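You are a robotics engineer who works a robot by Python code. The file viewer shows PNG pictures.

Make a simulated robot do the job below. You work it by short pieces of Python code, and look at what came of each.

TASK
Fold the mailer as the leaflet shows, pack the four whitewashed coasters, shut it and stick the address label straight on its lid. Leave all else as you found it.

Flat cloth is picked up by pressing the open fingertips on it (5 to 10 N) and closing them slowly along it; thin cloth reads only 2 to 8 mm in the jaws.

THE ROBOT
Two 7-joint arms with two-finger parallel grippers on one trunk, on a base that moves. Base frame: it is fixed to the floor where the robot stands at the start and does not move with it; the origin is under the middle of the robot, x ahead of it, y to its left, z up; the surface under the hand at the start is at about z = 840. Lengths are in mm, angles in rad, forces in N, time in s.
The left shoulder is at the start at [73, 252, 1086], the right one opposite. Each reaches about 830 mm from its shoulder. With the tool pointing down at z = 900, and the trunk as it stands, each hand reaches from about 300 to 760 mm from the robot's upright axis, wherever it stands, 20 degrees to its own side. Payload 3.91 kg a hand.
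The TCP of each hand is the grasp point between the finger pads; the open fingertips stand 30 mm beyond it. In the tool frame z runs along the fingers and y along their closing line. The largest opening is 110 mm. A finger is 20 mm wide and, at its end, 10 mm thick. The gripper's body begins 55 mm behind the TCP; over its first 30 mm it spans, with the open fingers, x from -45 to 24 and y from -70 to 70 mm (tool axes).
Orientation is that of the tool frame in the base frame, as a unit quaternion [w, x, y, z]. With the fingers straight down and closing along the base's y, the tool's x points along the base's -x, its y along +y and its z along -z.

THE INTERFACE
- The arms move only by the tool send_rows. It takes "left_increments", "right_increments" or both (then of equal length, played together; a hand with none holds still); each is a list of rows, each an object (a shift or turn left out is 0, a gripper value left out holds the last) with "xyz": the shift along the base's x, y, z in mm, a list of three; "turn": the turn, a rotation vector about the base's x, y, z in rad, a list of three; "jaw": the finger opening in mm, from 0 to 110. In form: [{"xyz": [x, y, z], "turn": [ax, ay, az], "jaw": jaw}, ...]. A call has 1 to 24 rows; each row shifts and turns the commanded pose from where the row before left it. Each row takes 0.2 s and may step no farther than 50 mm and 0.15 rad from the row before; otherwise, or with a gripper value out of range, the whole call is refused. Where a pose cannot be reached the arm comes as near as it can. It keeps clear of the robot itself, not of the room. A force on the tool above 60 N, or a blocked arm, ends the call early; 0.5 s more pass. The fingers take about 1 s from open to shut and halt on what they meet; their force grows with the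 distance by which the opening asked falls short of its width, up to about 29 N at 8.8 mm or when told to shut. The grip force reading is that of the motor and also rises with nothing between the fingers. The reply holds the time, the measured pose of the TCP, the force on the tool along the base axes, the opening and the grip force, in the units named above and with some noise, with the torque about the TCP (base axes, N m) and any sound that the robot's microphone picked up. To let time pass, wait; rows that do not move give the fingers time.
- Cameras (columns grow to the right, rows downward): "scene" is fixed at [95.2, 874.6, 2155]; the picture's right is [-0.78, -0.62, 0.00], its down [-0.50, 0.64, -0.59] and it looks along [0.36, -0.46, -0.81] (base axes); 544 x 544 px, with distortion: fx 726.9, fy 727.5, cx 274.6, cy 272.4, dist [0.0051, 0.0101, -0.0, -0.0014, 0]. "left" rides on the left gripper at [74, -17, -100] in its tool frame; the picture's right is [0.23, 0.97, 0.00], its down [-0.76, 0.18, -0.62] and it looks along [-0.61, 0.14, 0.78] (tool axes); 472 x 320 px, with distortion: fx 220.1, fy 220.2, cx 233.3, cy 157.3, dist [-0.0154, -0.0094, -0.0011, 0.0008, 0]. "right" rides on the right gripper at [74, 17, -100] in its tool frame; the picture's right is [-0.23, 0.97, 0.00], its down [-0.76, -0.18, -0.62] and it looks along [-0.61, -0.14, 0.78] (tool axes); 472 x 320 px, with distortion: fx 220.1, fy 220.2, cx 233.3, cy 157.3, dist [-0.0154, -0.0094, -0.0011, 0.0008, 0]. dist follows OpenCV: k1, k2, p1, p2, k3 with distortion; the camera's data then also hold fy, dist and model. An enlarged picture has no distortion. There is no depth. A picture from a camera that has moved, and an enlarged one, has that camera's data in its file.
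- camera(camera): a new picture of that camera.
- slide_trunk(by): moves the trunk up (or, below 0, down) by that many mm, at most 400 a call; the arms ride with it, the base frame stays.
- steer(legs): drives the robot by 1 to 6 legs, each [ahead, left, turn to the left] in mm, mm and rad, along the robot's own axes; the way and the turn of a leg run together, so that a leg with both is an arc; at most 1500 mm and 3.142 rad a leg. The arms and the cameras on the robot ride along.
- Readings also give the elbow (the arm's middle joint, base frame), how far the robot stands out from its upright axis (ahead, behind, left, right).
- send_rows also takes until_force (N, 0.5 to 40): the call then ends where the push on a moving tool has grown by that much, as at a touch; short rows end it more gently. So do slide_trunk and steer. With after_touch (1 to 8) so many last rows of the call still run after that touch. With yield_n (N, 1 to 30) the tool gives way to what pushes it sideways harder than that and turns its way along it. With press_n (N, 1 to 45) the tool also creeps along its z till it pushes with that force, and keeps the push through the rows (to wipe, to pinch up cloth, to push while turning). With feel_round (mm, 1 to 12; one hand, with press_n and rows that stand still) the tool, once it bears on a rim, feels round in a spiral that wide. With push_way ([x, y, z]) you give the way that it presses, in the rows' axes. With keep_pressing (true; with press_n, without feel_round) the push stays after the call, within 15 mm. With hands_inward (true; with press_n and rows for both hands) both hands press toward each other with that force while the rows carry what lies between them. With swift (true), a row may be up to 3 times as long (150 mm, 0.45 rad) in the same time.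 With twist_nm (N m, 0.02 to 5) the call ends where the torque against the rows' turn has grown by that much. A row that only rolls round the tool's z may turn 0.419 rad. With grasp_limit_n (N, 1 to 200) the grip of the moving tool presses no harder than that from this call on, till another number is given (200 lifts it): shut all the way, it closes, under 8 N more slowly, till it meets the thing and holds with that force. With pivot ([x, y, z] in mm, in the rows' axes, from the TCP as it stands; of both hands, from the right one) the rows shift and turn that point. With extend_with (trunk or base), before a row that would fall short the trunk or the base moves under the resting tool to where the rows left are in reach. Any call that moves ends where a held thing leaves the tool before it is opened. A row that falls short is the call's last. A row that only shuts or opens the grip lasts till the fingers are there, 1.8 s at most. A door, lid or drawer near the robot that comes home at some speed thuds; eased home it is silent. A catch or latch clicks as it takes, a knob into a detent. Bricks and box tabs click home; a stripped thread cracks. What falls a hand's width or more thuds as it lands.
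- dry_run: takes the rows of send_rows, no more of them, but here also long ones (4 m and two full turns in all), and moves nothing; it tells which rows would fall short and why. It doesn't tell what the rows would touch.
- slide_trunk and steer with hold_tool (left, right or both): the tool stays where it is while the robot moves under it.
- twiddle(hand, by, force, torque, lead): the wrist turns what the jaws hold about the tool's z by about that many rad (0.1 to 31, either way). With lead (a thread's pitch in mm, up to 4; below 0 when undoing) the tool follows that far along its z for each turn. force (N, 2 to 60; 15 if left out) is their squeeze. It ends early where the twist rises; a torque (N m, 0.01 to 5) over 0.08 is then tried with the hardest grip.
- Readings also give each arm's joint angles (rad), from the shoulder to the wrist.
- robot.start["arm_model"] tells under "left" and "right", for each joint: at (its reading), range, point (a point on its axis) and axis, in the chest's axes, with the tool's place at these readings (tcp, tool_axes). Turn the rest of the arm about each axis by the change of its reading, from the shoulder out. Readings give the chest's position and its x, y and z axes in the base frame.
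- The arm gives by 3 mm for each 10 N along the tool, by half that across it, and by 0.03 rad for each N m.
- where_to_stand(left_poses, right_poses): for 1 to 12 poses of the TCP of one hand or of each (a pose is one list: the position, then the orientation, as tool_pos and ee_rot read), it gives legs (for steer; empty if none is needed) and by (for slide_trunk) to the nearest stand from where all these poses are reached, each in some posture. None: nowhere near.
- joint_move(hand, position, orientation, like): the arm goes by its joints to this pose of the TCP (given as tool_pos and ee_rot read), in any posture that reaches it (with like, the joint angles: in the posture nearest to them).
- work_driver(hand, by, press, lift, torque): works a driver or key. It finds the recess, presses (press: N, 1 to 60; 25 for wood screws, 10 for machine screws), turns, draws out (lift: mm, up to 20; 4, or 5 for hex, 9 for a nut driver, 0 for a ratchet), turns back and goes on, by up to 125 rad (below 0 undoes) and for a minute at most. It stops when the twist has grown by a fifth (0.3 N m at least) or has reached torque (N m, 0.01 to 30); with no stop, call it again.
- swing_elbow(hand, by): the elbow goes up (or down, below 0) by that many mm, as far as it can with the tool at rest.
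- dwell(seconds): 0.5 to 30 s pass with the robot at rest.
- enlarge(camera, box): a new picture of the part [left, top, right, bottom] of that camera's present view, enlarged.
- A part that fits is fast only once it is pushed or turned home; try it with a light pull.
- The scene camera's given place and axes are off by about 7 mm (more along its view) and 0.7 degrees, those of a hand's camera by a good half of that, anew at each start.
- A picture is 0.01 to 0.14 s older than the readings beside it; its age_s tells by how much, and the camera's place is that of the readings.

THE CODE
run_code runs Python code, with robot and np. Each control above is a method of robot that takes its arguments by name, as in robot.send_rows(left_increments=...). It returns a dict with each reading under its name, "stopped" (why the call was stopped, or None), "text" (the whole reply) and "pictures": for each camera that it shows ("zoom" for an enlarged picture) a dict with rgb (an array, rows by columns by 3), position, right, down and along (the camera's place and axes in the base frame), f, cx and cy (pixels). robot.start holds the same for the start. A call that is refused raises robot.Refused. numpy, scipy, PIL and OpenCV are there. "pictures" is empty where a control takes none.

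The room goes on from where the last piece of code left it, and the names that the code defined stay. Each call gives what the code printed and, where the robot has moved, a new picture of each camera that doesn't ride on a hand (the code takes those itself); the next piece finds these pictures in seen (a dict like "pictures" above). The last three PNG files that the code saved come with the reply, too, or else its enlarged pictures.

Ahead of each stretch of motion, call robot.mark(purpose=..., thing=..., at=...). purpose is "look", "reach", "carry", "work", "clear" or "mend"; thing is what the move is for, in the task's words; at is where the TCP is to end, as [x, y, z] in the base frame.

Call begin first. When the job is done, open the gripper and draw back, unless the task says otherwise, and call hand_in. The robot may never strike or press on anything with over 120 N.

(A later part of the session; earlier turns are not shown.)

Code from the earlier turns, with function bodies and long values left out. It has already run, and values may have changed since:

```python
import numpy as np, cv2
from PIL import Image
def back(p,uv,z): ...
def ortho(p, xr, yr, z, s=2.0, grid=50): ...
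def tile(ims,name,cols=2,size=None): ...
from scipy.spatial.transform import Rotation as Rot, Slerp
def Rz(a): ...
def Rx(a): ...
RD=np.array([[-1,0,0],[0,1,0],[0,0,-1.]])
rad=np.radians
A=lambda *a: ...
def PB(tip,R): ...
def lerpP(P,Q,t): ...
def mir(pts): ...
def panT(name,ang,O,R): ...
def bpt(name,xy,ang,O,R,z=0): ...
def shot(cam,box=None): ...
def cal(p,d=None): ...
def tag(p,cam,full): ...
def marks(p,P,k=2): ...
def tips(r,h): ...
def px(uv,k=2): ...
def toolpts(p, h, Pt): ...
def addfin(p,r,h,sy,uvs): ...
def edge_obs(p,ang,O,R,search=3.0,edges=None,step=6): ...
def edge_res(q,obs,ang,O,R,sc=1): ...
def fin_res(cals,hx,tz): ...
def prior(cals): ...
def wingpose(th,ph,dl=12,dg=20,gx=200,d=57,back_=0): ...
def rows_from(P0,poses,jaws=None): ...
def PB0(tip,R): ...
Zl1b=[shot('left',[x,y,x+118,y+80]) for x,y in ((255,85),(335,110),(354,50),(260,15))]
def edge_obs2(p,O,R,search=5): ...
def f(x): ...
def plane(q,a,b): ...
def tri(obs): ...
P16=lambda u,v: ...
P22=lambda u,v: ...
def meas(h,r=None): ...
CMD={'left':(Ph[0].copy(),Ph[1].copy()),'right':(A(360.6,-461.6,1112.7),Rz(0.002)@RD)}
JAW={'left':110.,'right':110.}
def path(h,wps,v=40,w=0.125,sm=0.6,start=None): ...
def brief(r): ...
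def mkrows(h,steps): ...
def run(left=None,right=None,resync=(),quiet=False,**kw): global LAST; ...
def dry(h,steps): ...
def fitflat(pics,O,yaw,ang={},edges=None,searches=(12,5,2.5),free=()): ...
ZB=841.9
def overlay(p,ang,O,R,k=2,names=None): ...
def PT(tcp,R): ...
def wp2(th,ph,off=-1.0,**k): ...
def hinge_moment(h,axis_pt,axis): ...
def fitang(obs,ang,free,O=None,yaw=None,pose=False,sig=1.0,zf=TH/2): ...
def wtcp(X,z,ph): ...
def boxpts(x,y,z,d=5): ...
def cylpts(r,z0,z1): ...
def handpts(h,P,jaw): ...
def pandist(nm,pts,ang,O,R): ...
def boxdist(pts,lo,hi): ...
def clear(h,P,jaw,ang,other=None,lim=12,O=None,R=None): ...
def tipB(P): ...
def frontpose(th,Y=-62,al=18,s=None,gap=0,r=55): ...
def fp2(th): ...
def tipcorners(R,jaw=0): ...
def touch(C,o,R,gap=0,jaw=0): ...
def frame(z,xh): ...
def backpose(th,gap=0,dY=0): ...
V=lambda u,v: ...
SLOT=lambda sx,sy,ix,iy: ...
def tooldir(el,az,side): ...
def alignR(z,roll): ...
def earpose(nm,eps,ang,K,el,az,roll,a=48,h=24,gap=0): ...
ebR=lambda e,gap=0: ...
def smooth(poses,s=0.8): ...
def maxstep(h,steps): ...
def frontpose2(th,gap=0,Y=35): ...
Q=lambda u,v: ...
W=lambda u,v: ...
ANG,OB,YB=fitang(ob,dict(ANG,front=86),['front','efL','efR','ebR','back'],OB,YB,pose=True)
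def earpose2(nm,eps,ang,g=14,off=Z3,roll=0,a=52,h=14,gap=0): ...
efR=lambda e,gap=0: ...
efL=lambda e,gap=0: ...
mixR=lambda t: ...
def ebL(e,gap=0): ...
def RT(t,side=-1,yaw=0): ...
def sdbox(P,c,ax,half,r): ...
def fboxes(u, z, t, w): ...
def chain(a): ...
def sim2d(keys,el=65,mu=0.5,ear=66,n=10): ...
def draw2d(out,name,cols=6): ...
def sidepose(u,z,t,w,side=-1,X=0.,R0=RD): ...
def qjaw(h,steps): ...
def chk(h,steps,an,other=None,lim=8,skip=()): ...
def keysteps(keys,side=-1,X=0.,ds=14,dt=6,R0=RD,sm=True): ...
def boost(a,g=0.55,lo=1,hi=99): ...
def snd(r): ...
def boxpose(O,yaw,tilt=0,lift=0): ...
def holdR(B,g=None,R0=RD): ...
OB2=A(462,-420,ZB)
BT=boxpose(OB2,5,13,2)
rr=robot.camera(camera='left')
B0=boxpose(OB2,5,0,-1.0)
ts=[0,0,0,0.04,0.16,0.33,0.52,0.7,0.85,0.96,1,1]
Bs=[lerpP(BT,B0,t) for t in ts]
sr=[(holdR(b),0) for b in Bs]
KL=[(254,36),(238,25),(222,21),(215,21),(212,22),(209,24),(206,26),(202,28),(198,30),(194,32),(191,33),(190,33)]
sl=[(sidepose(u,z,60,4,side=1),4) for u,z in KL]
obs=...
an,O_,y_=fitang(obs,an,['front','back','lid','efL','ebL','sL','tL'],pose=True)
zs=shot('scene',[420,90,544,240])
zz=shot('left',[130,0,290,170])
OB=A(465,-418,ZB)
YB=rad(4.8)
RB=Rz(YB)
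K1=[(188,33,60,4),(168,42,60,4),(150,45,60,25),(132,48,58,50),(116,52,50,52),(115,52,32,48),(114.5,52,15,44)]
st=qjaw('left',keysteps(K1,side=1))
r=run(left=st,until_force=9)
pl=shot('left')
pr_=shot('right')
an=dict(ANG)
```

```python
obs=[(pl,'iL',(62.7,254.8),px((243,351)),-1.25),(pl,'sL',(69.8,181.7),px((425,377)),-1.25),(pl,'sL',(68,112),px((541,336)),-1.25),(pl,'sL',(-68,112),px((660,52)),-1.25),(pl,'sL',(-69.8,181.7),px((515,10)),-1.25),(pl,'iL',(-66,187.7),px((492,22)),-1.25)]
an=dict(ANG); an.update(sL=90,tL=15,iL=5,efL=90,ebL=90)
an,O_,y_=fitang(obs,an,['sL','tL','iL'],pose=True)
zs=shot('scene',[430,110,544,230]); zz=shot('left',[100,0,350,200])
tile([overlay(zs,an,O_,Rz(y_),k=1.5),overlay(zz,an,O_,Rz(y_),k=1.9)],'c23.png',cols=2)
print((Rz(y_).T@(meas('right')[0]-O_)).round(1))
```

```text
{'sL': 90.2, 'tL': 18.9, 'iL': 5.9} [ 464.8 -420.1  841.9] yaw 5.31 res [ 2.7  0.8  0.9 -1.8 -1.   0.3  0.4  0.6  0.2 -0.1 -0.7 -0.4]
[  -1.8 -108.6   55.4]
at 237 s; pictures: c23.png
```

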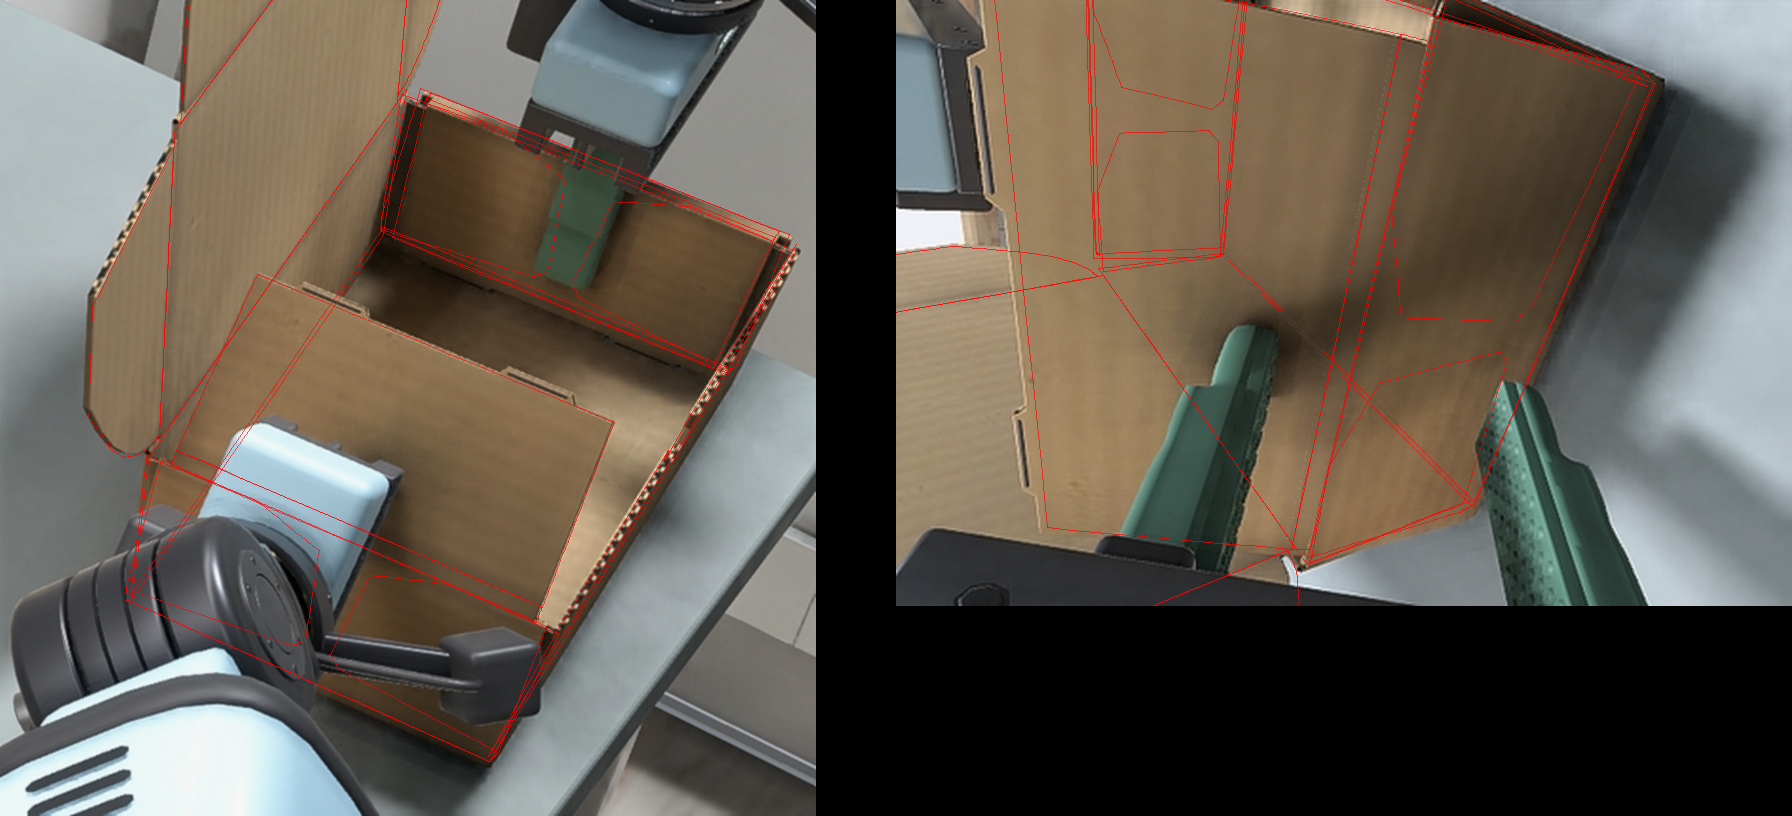

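```python
Rm=RB.T@meas('left')[1]; t0=np.degrees(np.arctan2(-Rm[1,2],-Rm[2,2])); print(t0)
CMD['left']=(meas('left')[0]+A(0,-.5,0),RB@Rx(rad(-t0))@RD); JAW['left']=52
OB=A(464.8,-419.6,ZB); YB=rad(5.2); RB=Rz(YB)
K1=[(135.5,47.5,t0,52),(118,53,50,57),(115,53,32,50),(114.5,52,15,45)]
st=qjaw('left',keysteps(K1,side=1))
print(maxstep('left',st),[round(s[1]) for s in st])
r=run(left=st,until_force=14)
print(tipB(meas('left')),snd(r))
pl=shot('left'); pr_=shot('right')
an=dict(ANG); an.update(sL=90,tL=90,iL=12,efL=90,ebL=90)
zz=shot('left',[200,0,340,100])
tile([overlay(pl,an,OB,RB),overlay(zz,an,OB,RB,names=['sL','tL','iL'])],'c24.png',cols=1)
```

```text
56.00896864737992
(np.float64(17.5), np.float64(0.094), 8) [56, 56, 56, 52, 52, 45, 45, 45]
t 240.0 stopped None
l pos [ 453.2 -319.8  929. ] dcmd [-2.5 -0.3  0.3] drot 0.007 F [0.0, 1.2, 3.0] M [-0.1, -0.03, 0.02] jaw 45.5 grip 0.0
r pos [ 472.8 -528.4  897.3] dcmd [ 1.2  0.8 -0.6] drot 0.009 F [0.6, -2.7, -0.4] M [-0.29, -0.1, 0.07] jaw 8.9 grip 23.2
left joints allow a turn about the tool's z of: [4.363, -2.094]
[-2. 93. 58.] []
at 240 s; pictures: scene, c24.png
```

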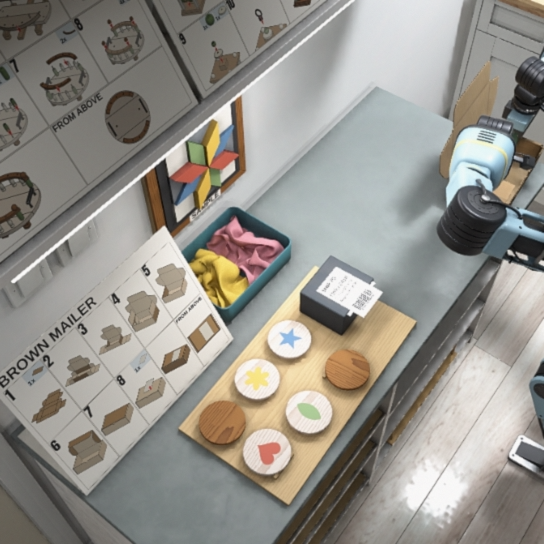

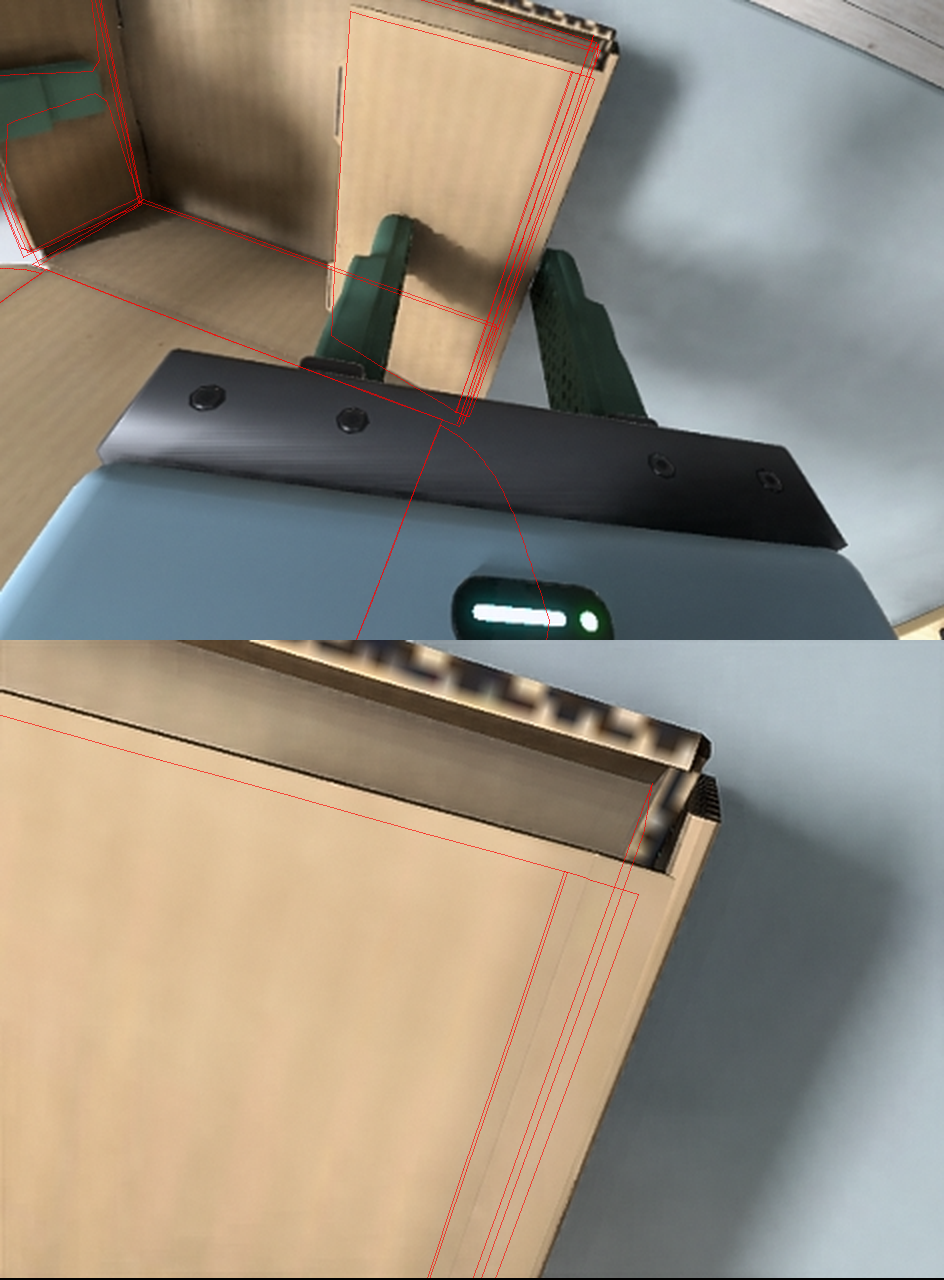

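```python
OB=OB+RB@A(-1,1.2,0); CMD['left']=(CMD['left'][0]+A(-1.5,0,0),CMD['left'][1])
K2=[(113.3,52,15,45),(115,49,0,41),(115,40,0,34),(115,37,0,28)]
st=qjaw('left',keysteps(K2,side=1,ds=4,dt=5))
st+=[(PB((0,u,z),RD),j) for u,z,j in ((103,37,21),(105.4,37,16),(107.8,37,11),(109.6,37,6),(109.8,37,0))]
st+=[st[-1]]*2
print(maxstep('left',st),[round(s[1]) for s in st])
robot.mark(purpose='work',thing='mailer: fold the left inner wall down and pinch it against the ears',at=list(st[-1][0][0].round(0)))
r=run(left=st); print(snd(r),tipB(meas('left')))
if not r['stopped'] and r['left_gripper_width']<10.5:
    st=[(PB((0,109.8,z),RD),0) for z in (33,29,25,22,19,16,14)]
    robot.mark(purpose='work',thing='mailer: press the left inner wall down until its tabs click',at=list(st[-1][0][0].round(0)))
    r=run(left=st+[st[-1]]*2); print(snd(r),tipB(meas('left')))
pl=shot('left'); pr_=shot('right')
ANG.update(sL=90,tL=92,iL=88,efL=90,ebL=90)
zz=shot('left',[200,0,320,100])
tile([overlay(pl,ANG,OB,RB),overlay(zz,ANG,OB,RB,k=1.6,names=['base'])],'c25.png',cols=1)
```

```text
(np.float64(5.2), np.float64(0.087), 13) [45, 45, 41, 41, 35, 28, 21, 16, 11, 6, 0, 0, 0]
t 242.7 stopped None
l pos [ 454.7 -313.4  912.6] dcmd [ 1.  -4.3  3.7] drot 0.009 F [-0.6, -1.9, 4.5] M [-0.51, -0.22, 0.1] jaw 15.7 grip 25.3
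r pos [ 471.9 -528.2  897.9] dcmd [0.3 1.  0. ] drot 0.011 F [0.8, 0.8, 0.1] M [-0.29, -0.08, -0.07] jaw 8.9 grip 23.0
left joints allow a turn about the tool's z of: [4.363, -1.92]
[] [  1. 105.  41.]
at 243 s; pictures: scene, c25.png
```

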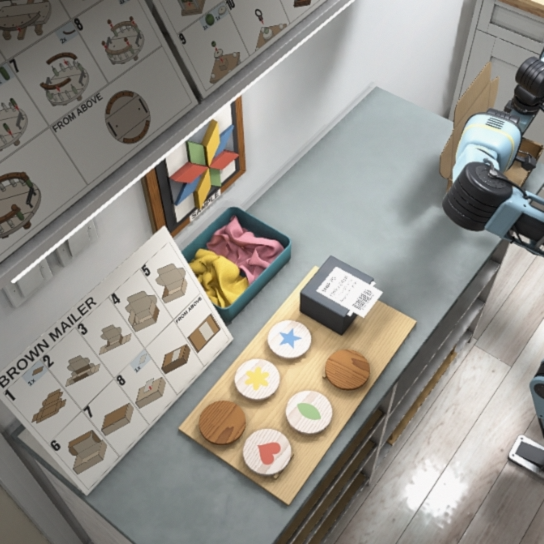

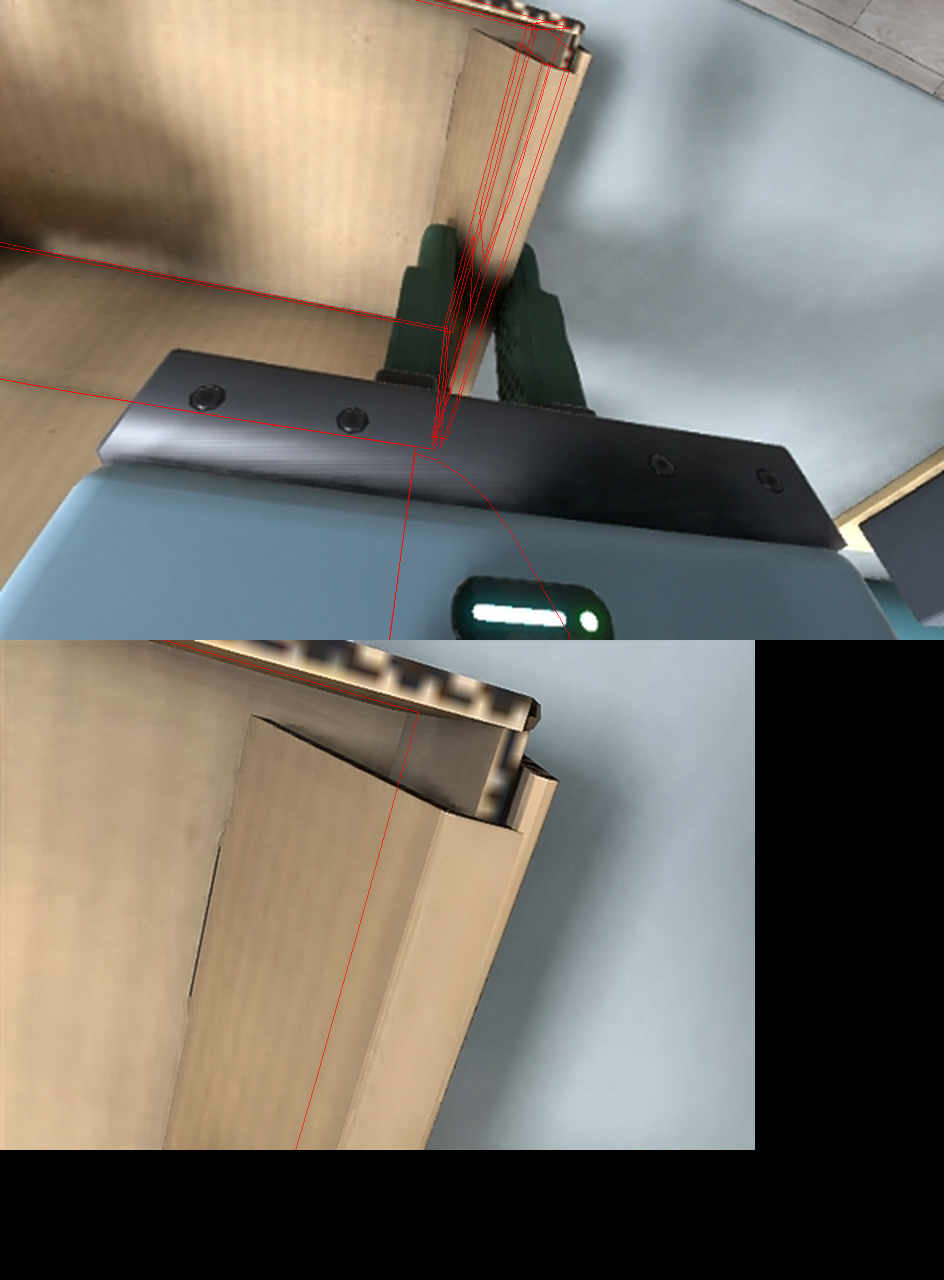

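```python
st=[(PB((0,u,z),RD),j) for u,z,j in ((107.5,38,23),(102.5,32,28),(101,22,28),(101,13,28),(102.8,10.5,22),(105.2,9.5,16),(107.6,9.5,11),(109.6,9.5,6),(110,9.5,0))]
st+=[st[-1]]*3
robot.mark(purpose='work',thing='mailer: pinch the left inner wall near its foot so its tabs reach the slots',at=list(st[-1][0][0].round(0)))
r=run(left=st); print(snd(r),(RB.T@(meas('left')[0]-OB)-[0,0,30]).round(1))
pl=shot('left'); zz=shot('left',[200,0,320,100])
tile([overlay(pl,ANG,OB,RB),overlay(zz,ANG,OB,RB,k=1.6,names=['base'])],'c26.png',cols=1)
```

```text
t 245.4 stopped None
l pos [ 454.  -311.7  886.8] dcmd [ 0.3 -2.8  5.4] drot 0.007 F [-1.7, 0.4, 11.8] M [-0.04, 0.18, -0.14] jaw 9.1 grip 29.1
r pos [ 472.5 -532.4  898. ] dcmd [ 0.9 -3.2  0.1] drot 0.008 F [0.5, -4.5, 0.3] M [-0.27, 0.07, 0.06] jaw 8.9 grip 23.3
left joints allow a turn about the tool's z of: [4.363, -1.571]
[] [  0.  107.2  14.9]
at 245 s; pictures: scene, c26.png
```

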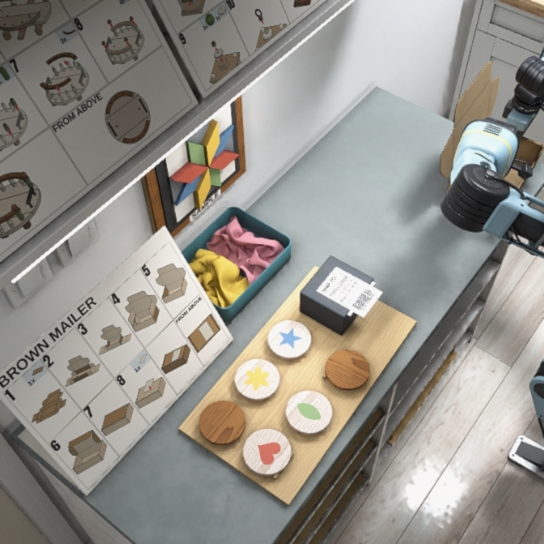

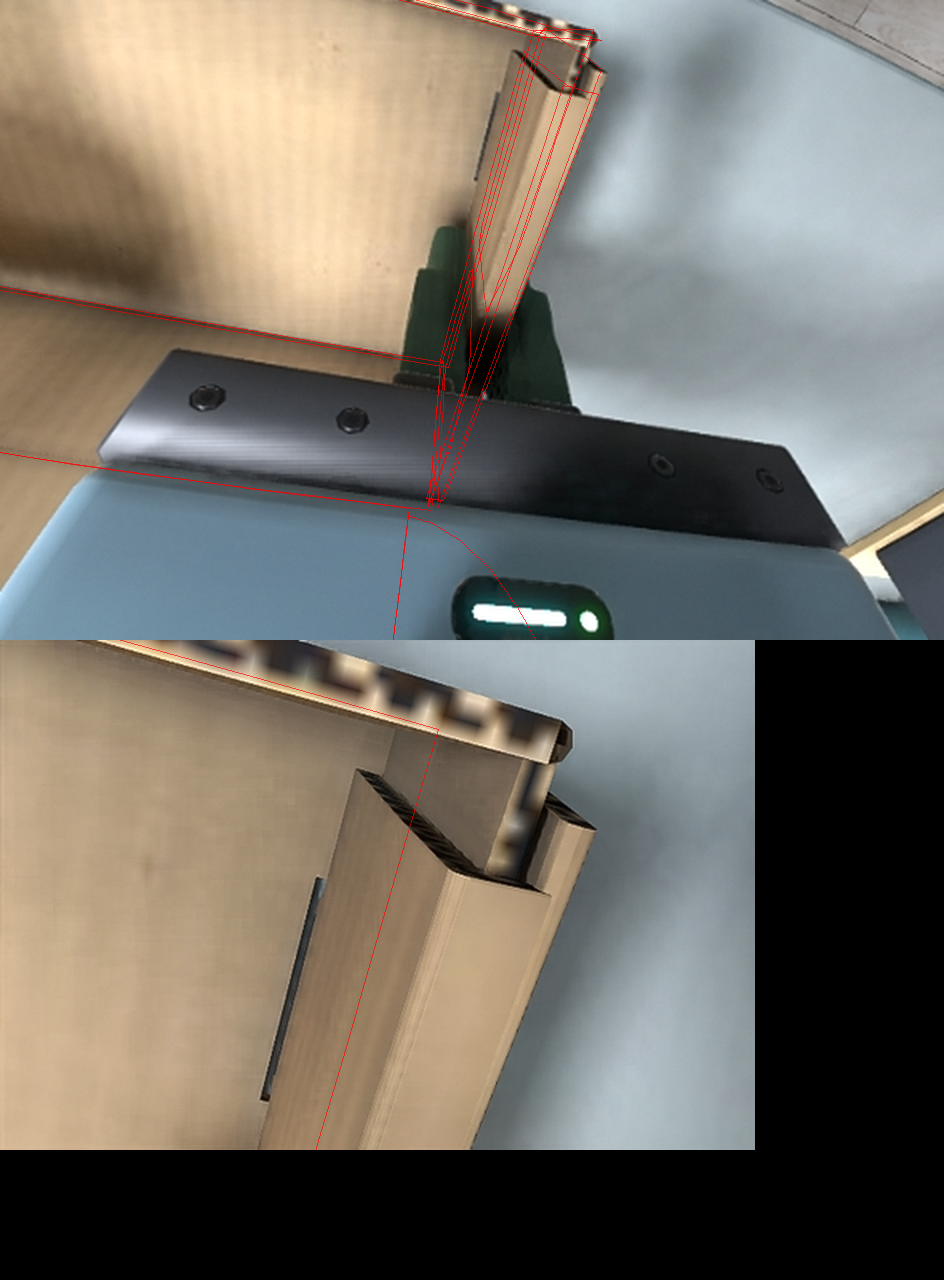

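```python
st=[(PB((0,110,z),RD),0) for z in (6,2.5,-0.5,-3,-5.5,-7.5)]
robot.mark(purpose='work',thing='mailer: press the left inner wall down until its tabs click',at=list(PB((0,110,10),RD)[0].round(0)))
r=run(left=st+[st[-1]]*2); print(snd(r),(RB.T@(meas('left')[0]-OB)-[0,0,30]).round(1))
pl=shot('left'); zz=shot('left',[200,0,320,100])
tile([overlay(pl,ANG,OB,RB),overlay(zz,ANG,OB,RB,k=1.6,names=['base'])],'c27.png',cols=1)
```

```text
t 247.1 stopped None
l pos [ 454.6 -312.3  878.8] dcmd [ 0.9 -3.4 14.4] drot 0.013 F [-0.5, 3.5, 34.1] M [0.08, 0.0, -0.01] jaw 9.1 grip 29.4
r pos [ 472.  -532.4  898.3] dcmd [ 0.4 -3.2  0.4] drot 0.008 F [3.1, -6.1, -0.2] M [-0.31, 0.09, 0.01] jaw 8.9 grip 22.6
left joints allow a turn about the tool's z of: [4.363, -1.745]
heard: click, click
['heard: click, click'] [  0.6 106.6   6.9]
at 247 s; pictures: scene, c27.png
```

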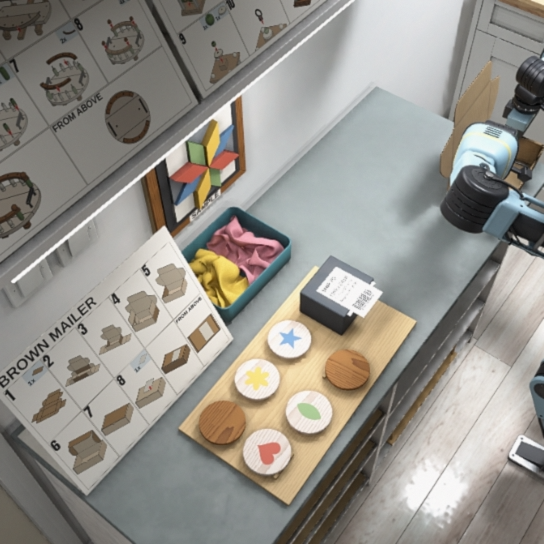

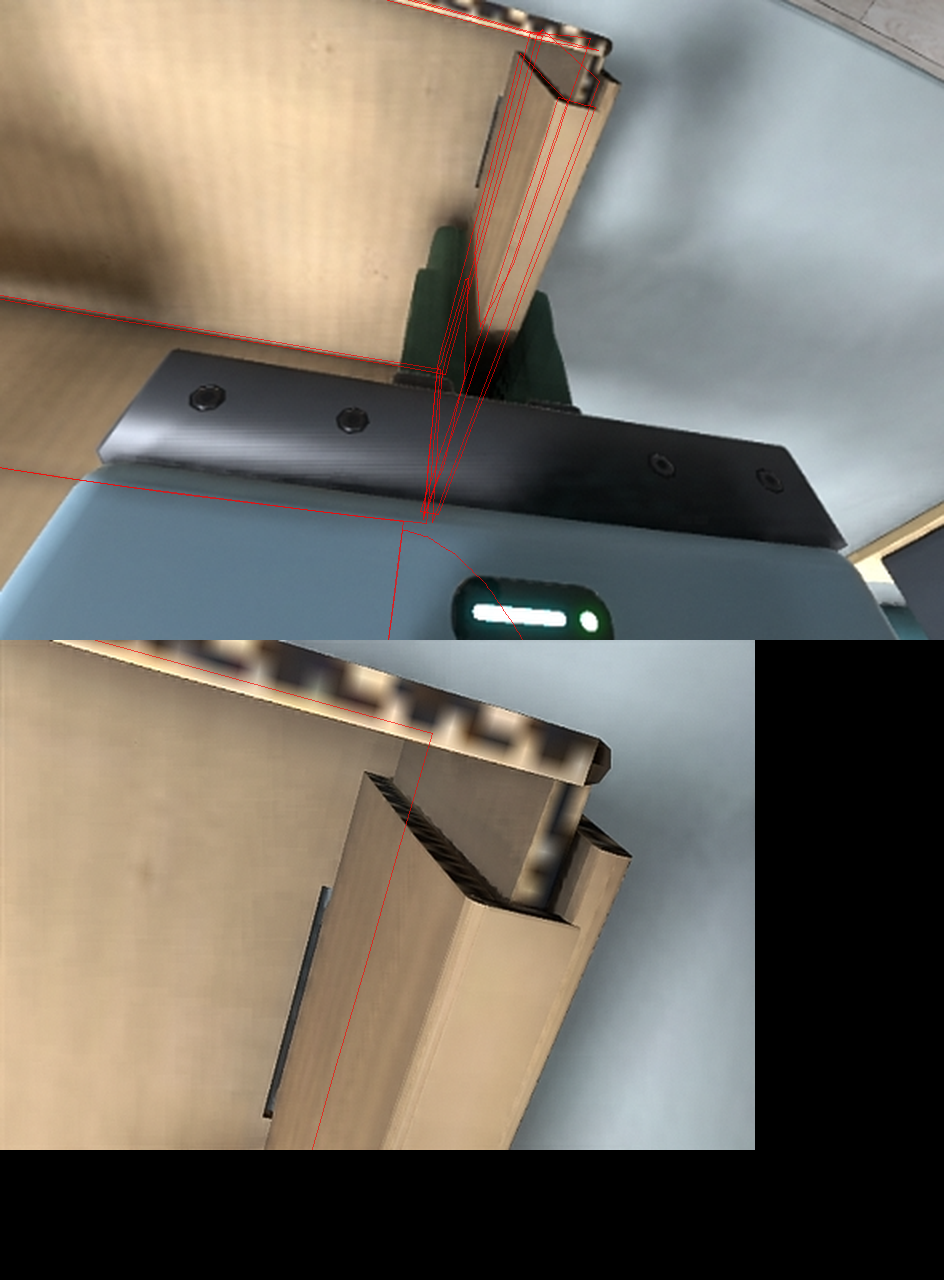

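```python
zs=shot('scene',[190,310,380,500])
Image.fromarray(zs['rgb']).resize((1088,1088),Image.LANCZOS).save('e1.png')
print(type(Zl1b), len(Zl1b) if isinstance(Zl1b,(list,tuple,dict)) else '')
try:
    L=list(Zl1b.values()) if isinstance(Zl1b,dict) and 'rgb' not in Zl1b else (Zl1b if isinstance(Zl1b,(list,tuple)) else [Zl1b])
    tile([p['rgb'] for p in L],'e2.png',cols=2,size=1.5); print([ (p.get('cam'),p['position'].round(0),p['rgb'].shape) for p in L])
except Exception as e: print(e)
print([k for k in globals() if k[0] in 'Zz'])
```

```text
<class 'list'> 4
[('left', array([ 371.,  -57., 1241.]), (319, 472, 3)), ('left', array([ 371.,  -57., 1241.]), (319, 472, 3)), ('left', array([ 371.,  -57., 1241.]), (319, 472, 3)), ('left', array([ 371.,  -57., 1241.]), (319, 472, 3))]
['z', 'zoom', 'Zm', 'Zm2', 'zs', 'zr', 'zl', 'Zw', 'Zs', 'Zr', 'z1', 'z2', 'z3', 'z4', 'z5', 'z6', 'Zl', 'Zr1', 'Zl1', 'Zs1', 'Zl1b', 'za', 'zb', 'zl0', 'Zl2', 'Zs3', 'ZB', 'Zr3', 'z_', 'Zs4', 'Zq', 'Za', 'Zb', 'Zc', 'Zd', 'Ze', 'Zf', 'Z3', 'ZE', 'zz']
at 247 s; pictures: e1.png, e2.png
```

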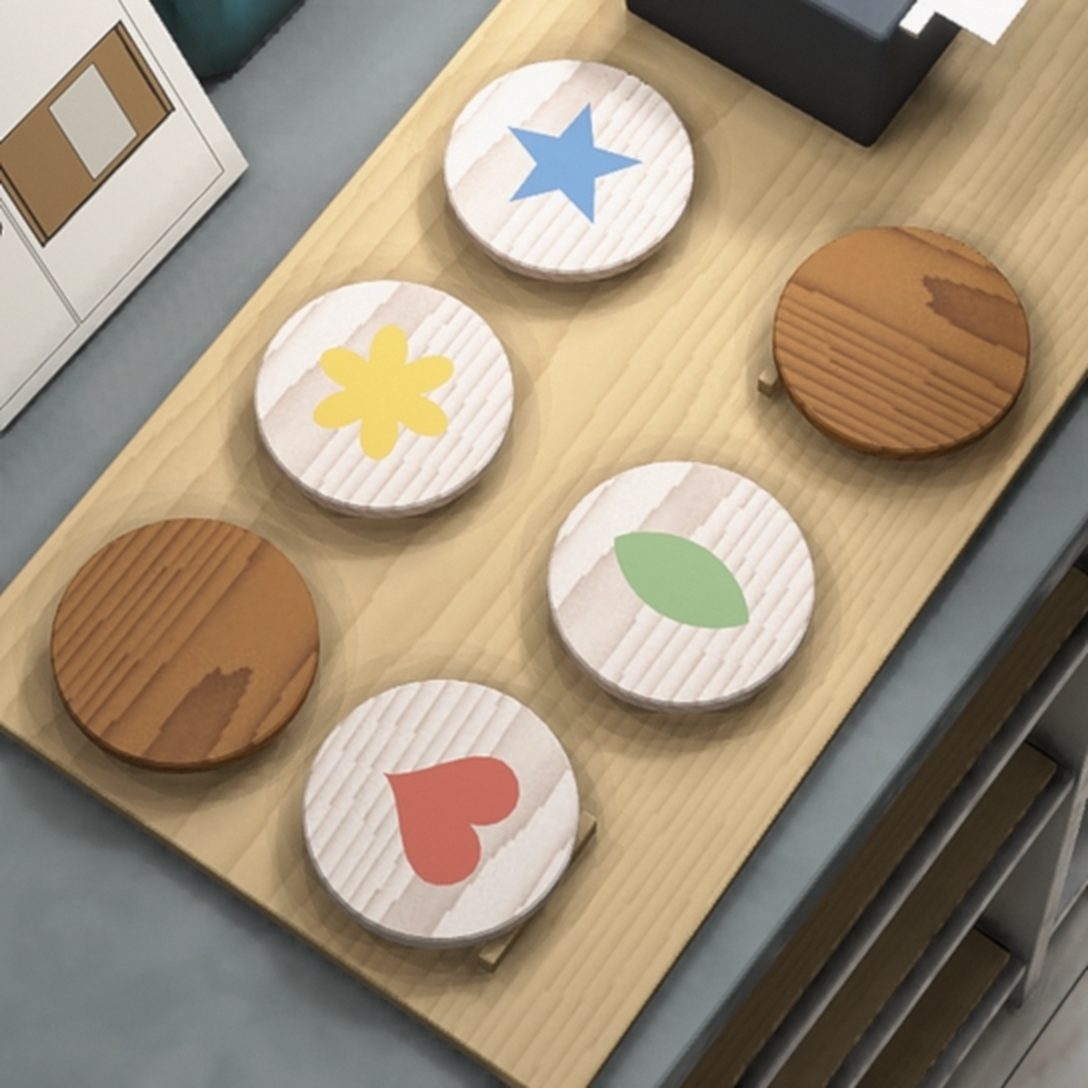

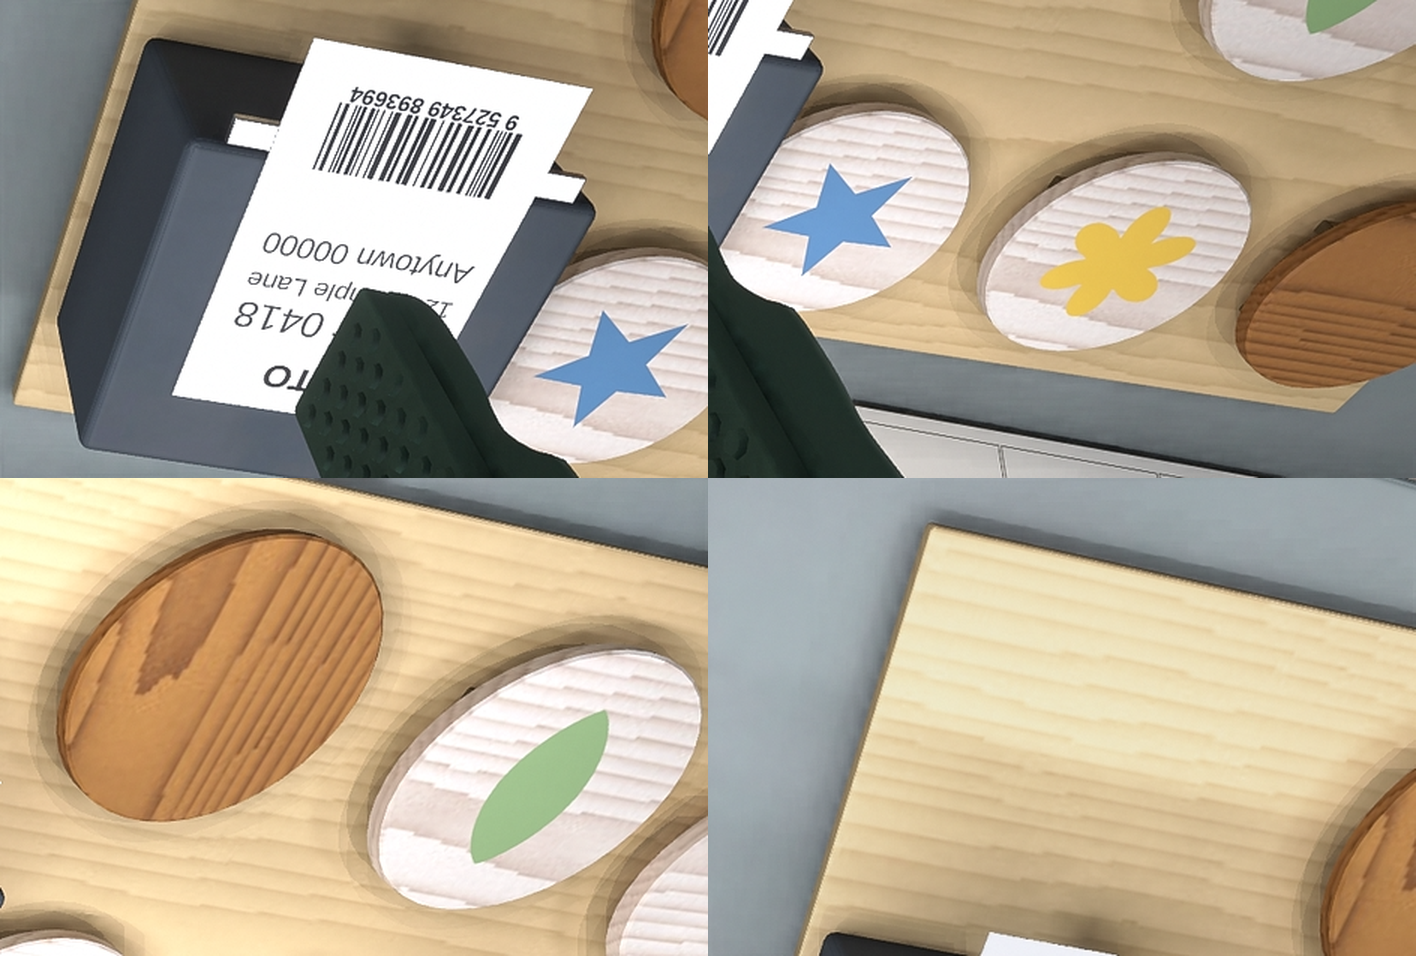

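```python
S=[px(u) for u in [(590,103),(641,162),(593,223),(510,201),(508,127)]]; Lf=[px((u-708,v),1.5) for u,v in [(830,164),(912,177),(891,246),(803,275),(763,227)]]
bs=back(cal(zs),S,860); bl=back(cal(Zl1b[1]),Lf,860)
for i in range(5):
    k=np.argmin(np.linalg.norm(bl-bs[i],axis=1)); X,e=tri([(zs,S[i]),(Zl1b[1],Lf[k])]); print(X.round(1),e)
for a,b in (((615,537),(477,863-478)),((748,623),(606,711-478))):
    X,e=tri([(zs,px(a)),(Zl1b[2],px(b,1.5))]); print(X.round(1),e)
im=ortho(cal(zs),(380,640),(180,540),860,s=3.0,grid=20); im.save('e3.png')
```

```text
[575.8 228.2 870.4] [0.6, 0.6]
[546.3 236.5 870.3] [0.9, 0.9]
[544.1 267.3 870.9] [1.0, 1.0]
[572.6 278.3 870.8] [0.9, 0.9]
[592.4 254.6 870.6] [0.8, 0.8]
[464.  358.9 871.6] [1.2, 1.2]
[411.  356.2 871.4] [1.0, 1.0]
at 247 s; pictures: e3.png
```

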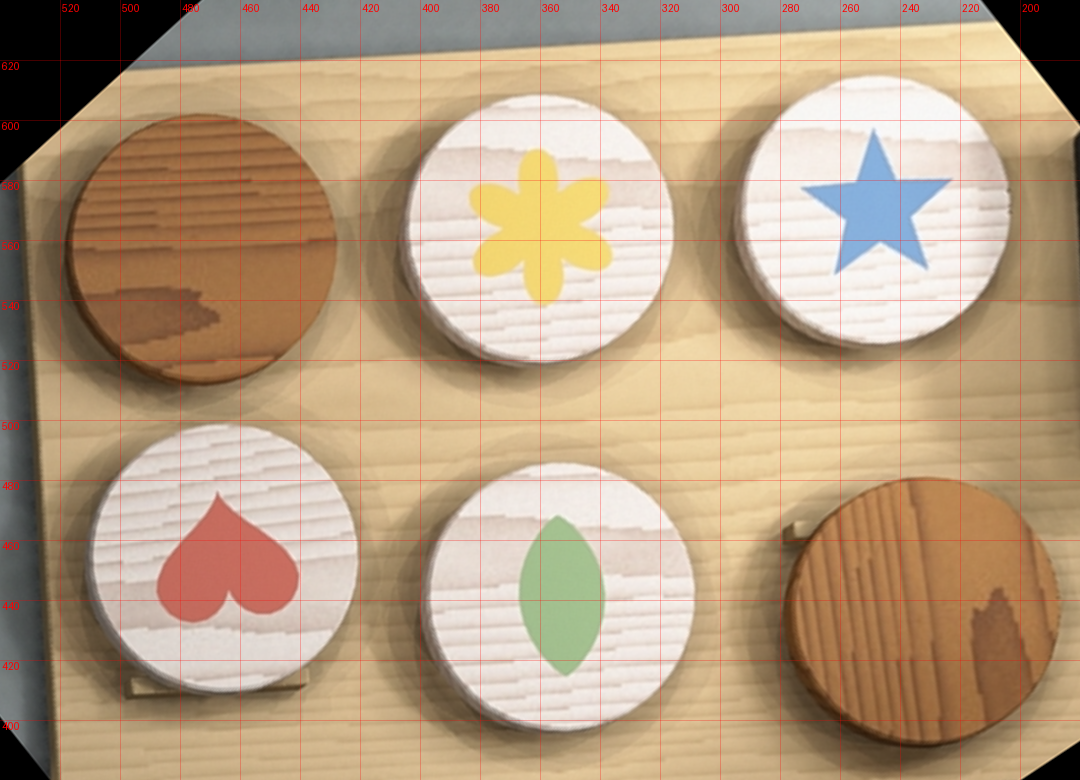

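```python
CO={'star':A(566.2,253,871),'flower':A(560,364.3,871),'leaf':A(437.7,357.5,871),'heart':A(451,468.5,871)}
RC=Rz(rad(-40))@RD
OB=A(463.5,-422.3,ZB); YB=rad(5.15); RB=Rz(YB)
c=CMD['left']; CMD['left']=(A(454.2,-311.6,864.4),c[1])
p0=A(454.2,-311.6,0)
sl=[((p0+[0,0,872],c[1]),0),((p0+[0,0,878.5],c[1]),0),((p0+[0,0,879.5],c[1]),24),((p0+[0,0,884],c[1]),24)]
JAW['left']=24
sl+=qjaw('left',path('left',[((p0+[0,0,965],c[1]),24,32),((A(470,-230,1025),RC),104,36)],start=sl[-1][0],sm=0.5))
JAW['left']=0
c=CMD['right']; pr0=A(472.2,-532,898); CMD['right']=(pr0,c[1])
tgt=(A(548.5,-509.3,912),RD)
sr=[(CMD['right'],0)]*7+path('right',[((pr0+[3,0,12],c[1]),0,8),(tgt,0,18)],sm=0.5)
print(maxstep('left',sl),maxstep('right',sr),[round(s[1]) for s in sl]); dry('left',sl); dry('right',sr)
print([int(s[0][0][2]) for s in sl])
robot.mark(purpose='carry',thing='mailer tray: bring it nearer the coasters (left hand lets go)',at=[548,-289,898])
r=run(left=sl,right=sr); print(snd(r))
if not r['stopped']:
    b={h:meas(h)[0] for h in ('left','right')}; x0=np.array(r['robot x, y, heading'])
    r=robot.steer(legs=[[0,220,0]]); LAST=r; print(r['stopped'],r['robot x, y, heading'],snd(r))
    dh=r['robot x, y, heading'][2]-x0[2]
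    for h in ('left','right'): print(h,(meas(h)[0]-b[h]).round(1)); CMD[h]=(meas(h)[0],Rz(dh)@CMD[h][1])
    brief(r)
pl=shot('left'); pr_=shot('right'); tile([pl['rgb'],pr_['rgb']],'e4.png',cols=1,size=2)
```

```text
(np.float64(27.7), np.float64(0.114), 15) (np.float64(15.8), np.float64(0.018), 15) [0, 0, 24, 24, 24, 24, 24, 31, 42, 54, 65, 77, 88, 99, 104]
left 15 rows: every row is in reach
right 15 rows: every row is in reach
[872, 878, 879, 884, 896, 923, 950, 968, 978, 987, 995, 1004, 1013, 1021, 1025]
t 250.6 stopped None
l pos [ 469.9 -229.1 1025.2] dcmd [-0.1  0.9  0.2] drot 0.008 F [-0.4, 0.7, 0.4] M [0.02, 0.01, -0.03] jaw 103.6 grip 0.0
r pos [ 549.3 -505.9  911.3] dcmd [ 0.8  3.4 -0.7] drot 0.022 F [0.0, -1.7, -0.8] M [-0.06, 0.03, 0.02] jaw 8.9 grip 22.9
left joints allow a turn about the tool's z of: [3.491, -2.618]
right joints allow a turn about the tool's z of: [5.061, -0.873]
[]
None [-0.7, -178.1, 0.01] []
left [ -1.4 221.8   0.4]
right [ -0.5 221.8  -0.5]
t 253.3 stopped None
l pos [ 468.5   -7.3 1025.6] dcmd [0. 0. 0.] drot 0.006 F [-0.1, -0.4, 0.2] M [0.05, -0.01, 0.01] jaw 103.6 grip 0.0
r pos [ 548.8 -284.1  910.8] dcmd [0. 0. 0.] drot 0.024 F [0.7, -0.4, 0.4] M [-0.07, 0.0, -0.01] jaw 8.9 grip 23.1
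at 253 s; pictures: scene, e4.png
```

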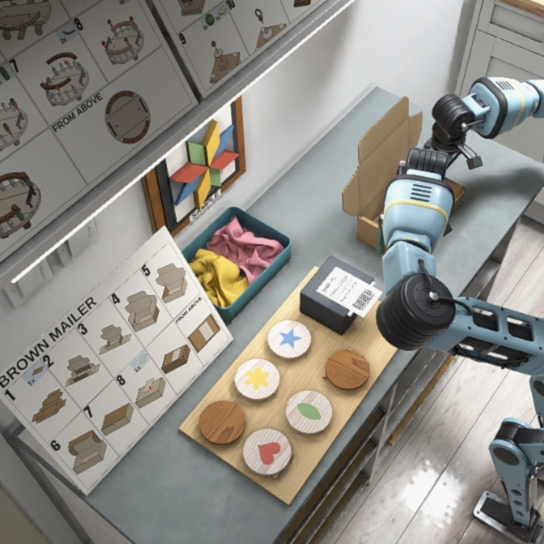

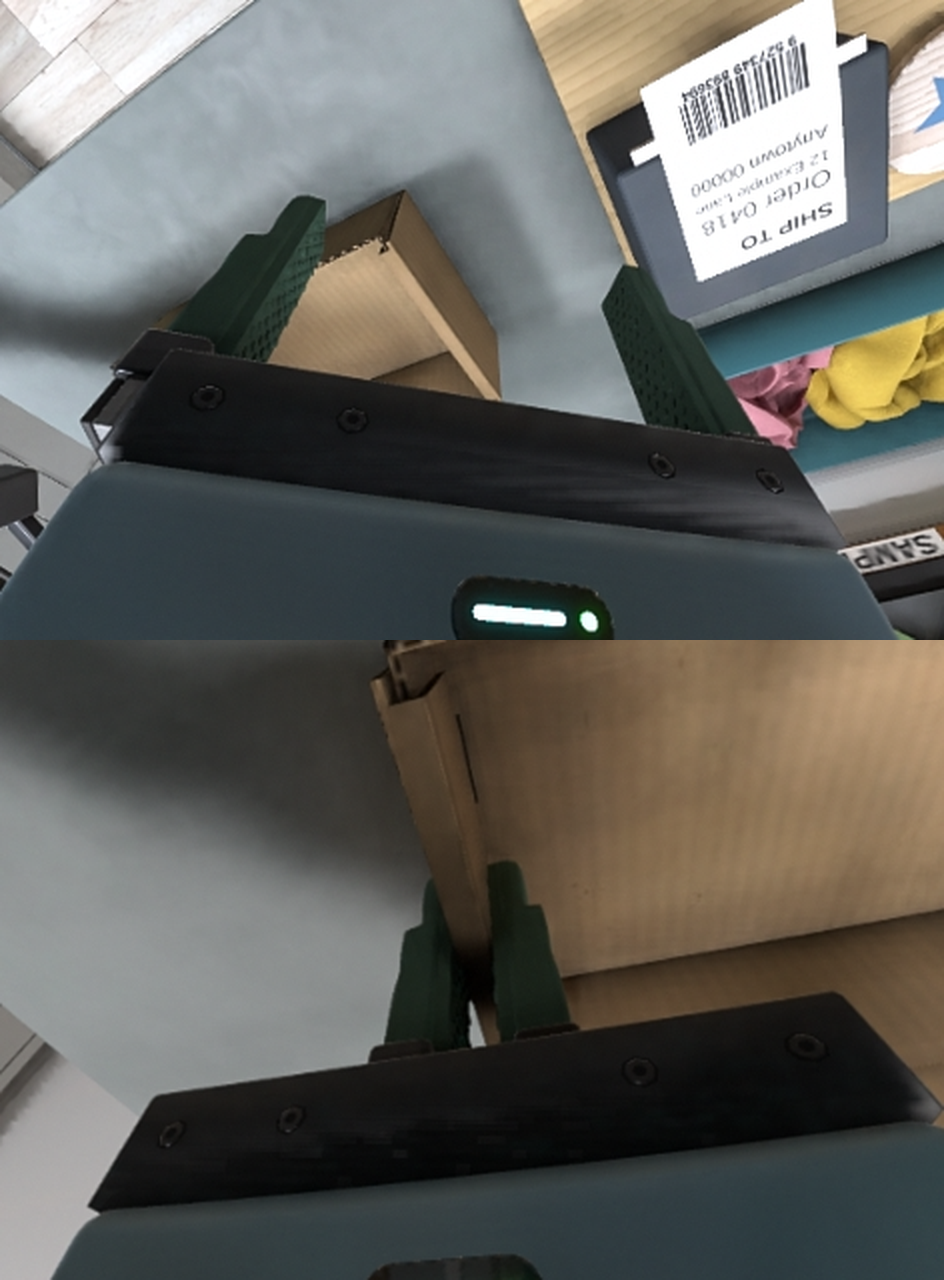

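```python
for h,R in (('right',RD),('left',RC)): print(h,Rot.from_matrix(meas(h)[1]@R.T).as_rotvec().round(3))
ps=shot('scene')
for uv in ((200,104),(165,130),(100,186),(330,5)):
    print(uv,[back(cal(ps),uv,z)[0].round(0).tolist() for z in (1250,1350,1450,1550)])
for uv in ((200,126),(14,281)):
    print('led',uv,[back(cal(ps),uv,z)[0].round(0).tolist() for z in (1250,1350,1450,1550)])
print('door gap',[back(cal(ps),(150,0),z)[0].round(0).tolist() for z in (1450,1550,1650,1750)])
zs=shot('scene',[0,0,400,400]); Image.fromarray(zs['rgb']).resize((1088,1088),Image.LANCZOS).save('e5.png')
```

```text
right [ 0.022 -0.004  0.012]
left [ 0.002 -0.005  0.002]
(200, 104) [[865.0, 144.0, 1250.0], [779.0, 226.0, 1350.0], [694.0, 308.0, 1450.0], [609.0, 390.0, 1550.0]]
(165, 130) [[867.0, 234.0, 1250.0], [782.0, 306.0, 1350.0], [696.0, 378.0, 1450.0], [611.0, 450.0, 1550.0]]
(100, 186) [[858.0, 400.0, 1250.0], [774.0, 453.0, 1350.0], [689.0, 506.0, 1450.0], [605.0, 560.0, 1550.0]]
(330, 5) [[859.0, -255.0, 1250.0], [774.0, -128.0, 1350.0], [690.0, -1.0, 1450.0], [605.0, 126.0, 1550.0]]
led (200, 126) [[825.0, 188.0, 1250.0], [744.0, 265.0, 1350.0], [664.0, 342.0, 1450.0], [583.0, 419.0, 1550.0]]
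led (14, 281) [[817.0, 616.0, 1250.0], [737.0, 645.0, 1350.0], [657.0, 674.0, 1450.0], [577.0, 703.0, 1550.0]]
door gap [[928.0, 169.0, 1450.0], [809.0, 271.0, 1550.0], [690.0, 373.0, 1650.0], [571.0, 476.0, 1750.0]]
at 253 s; pictures: e5.png
```

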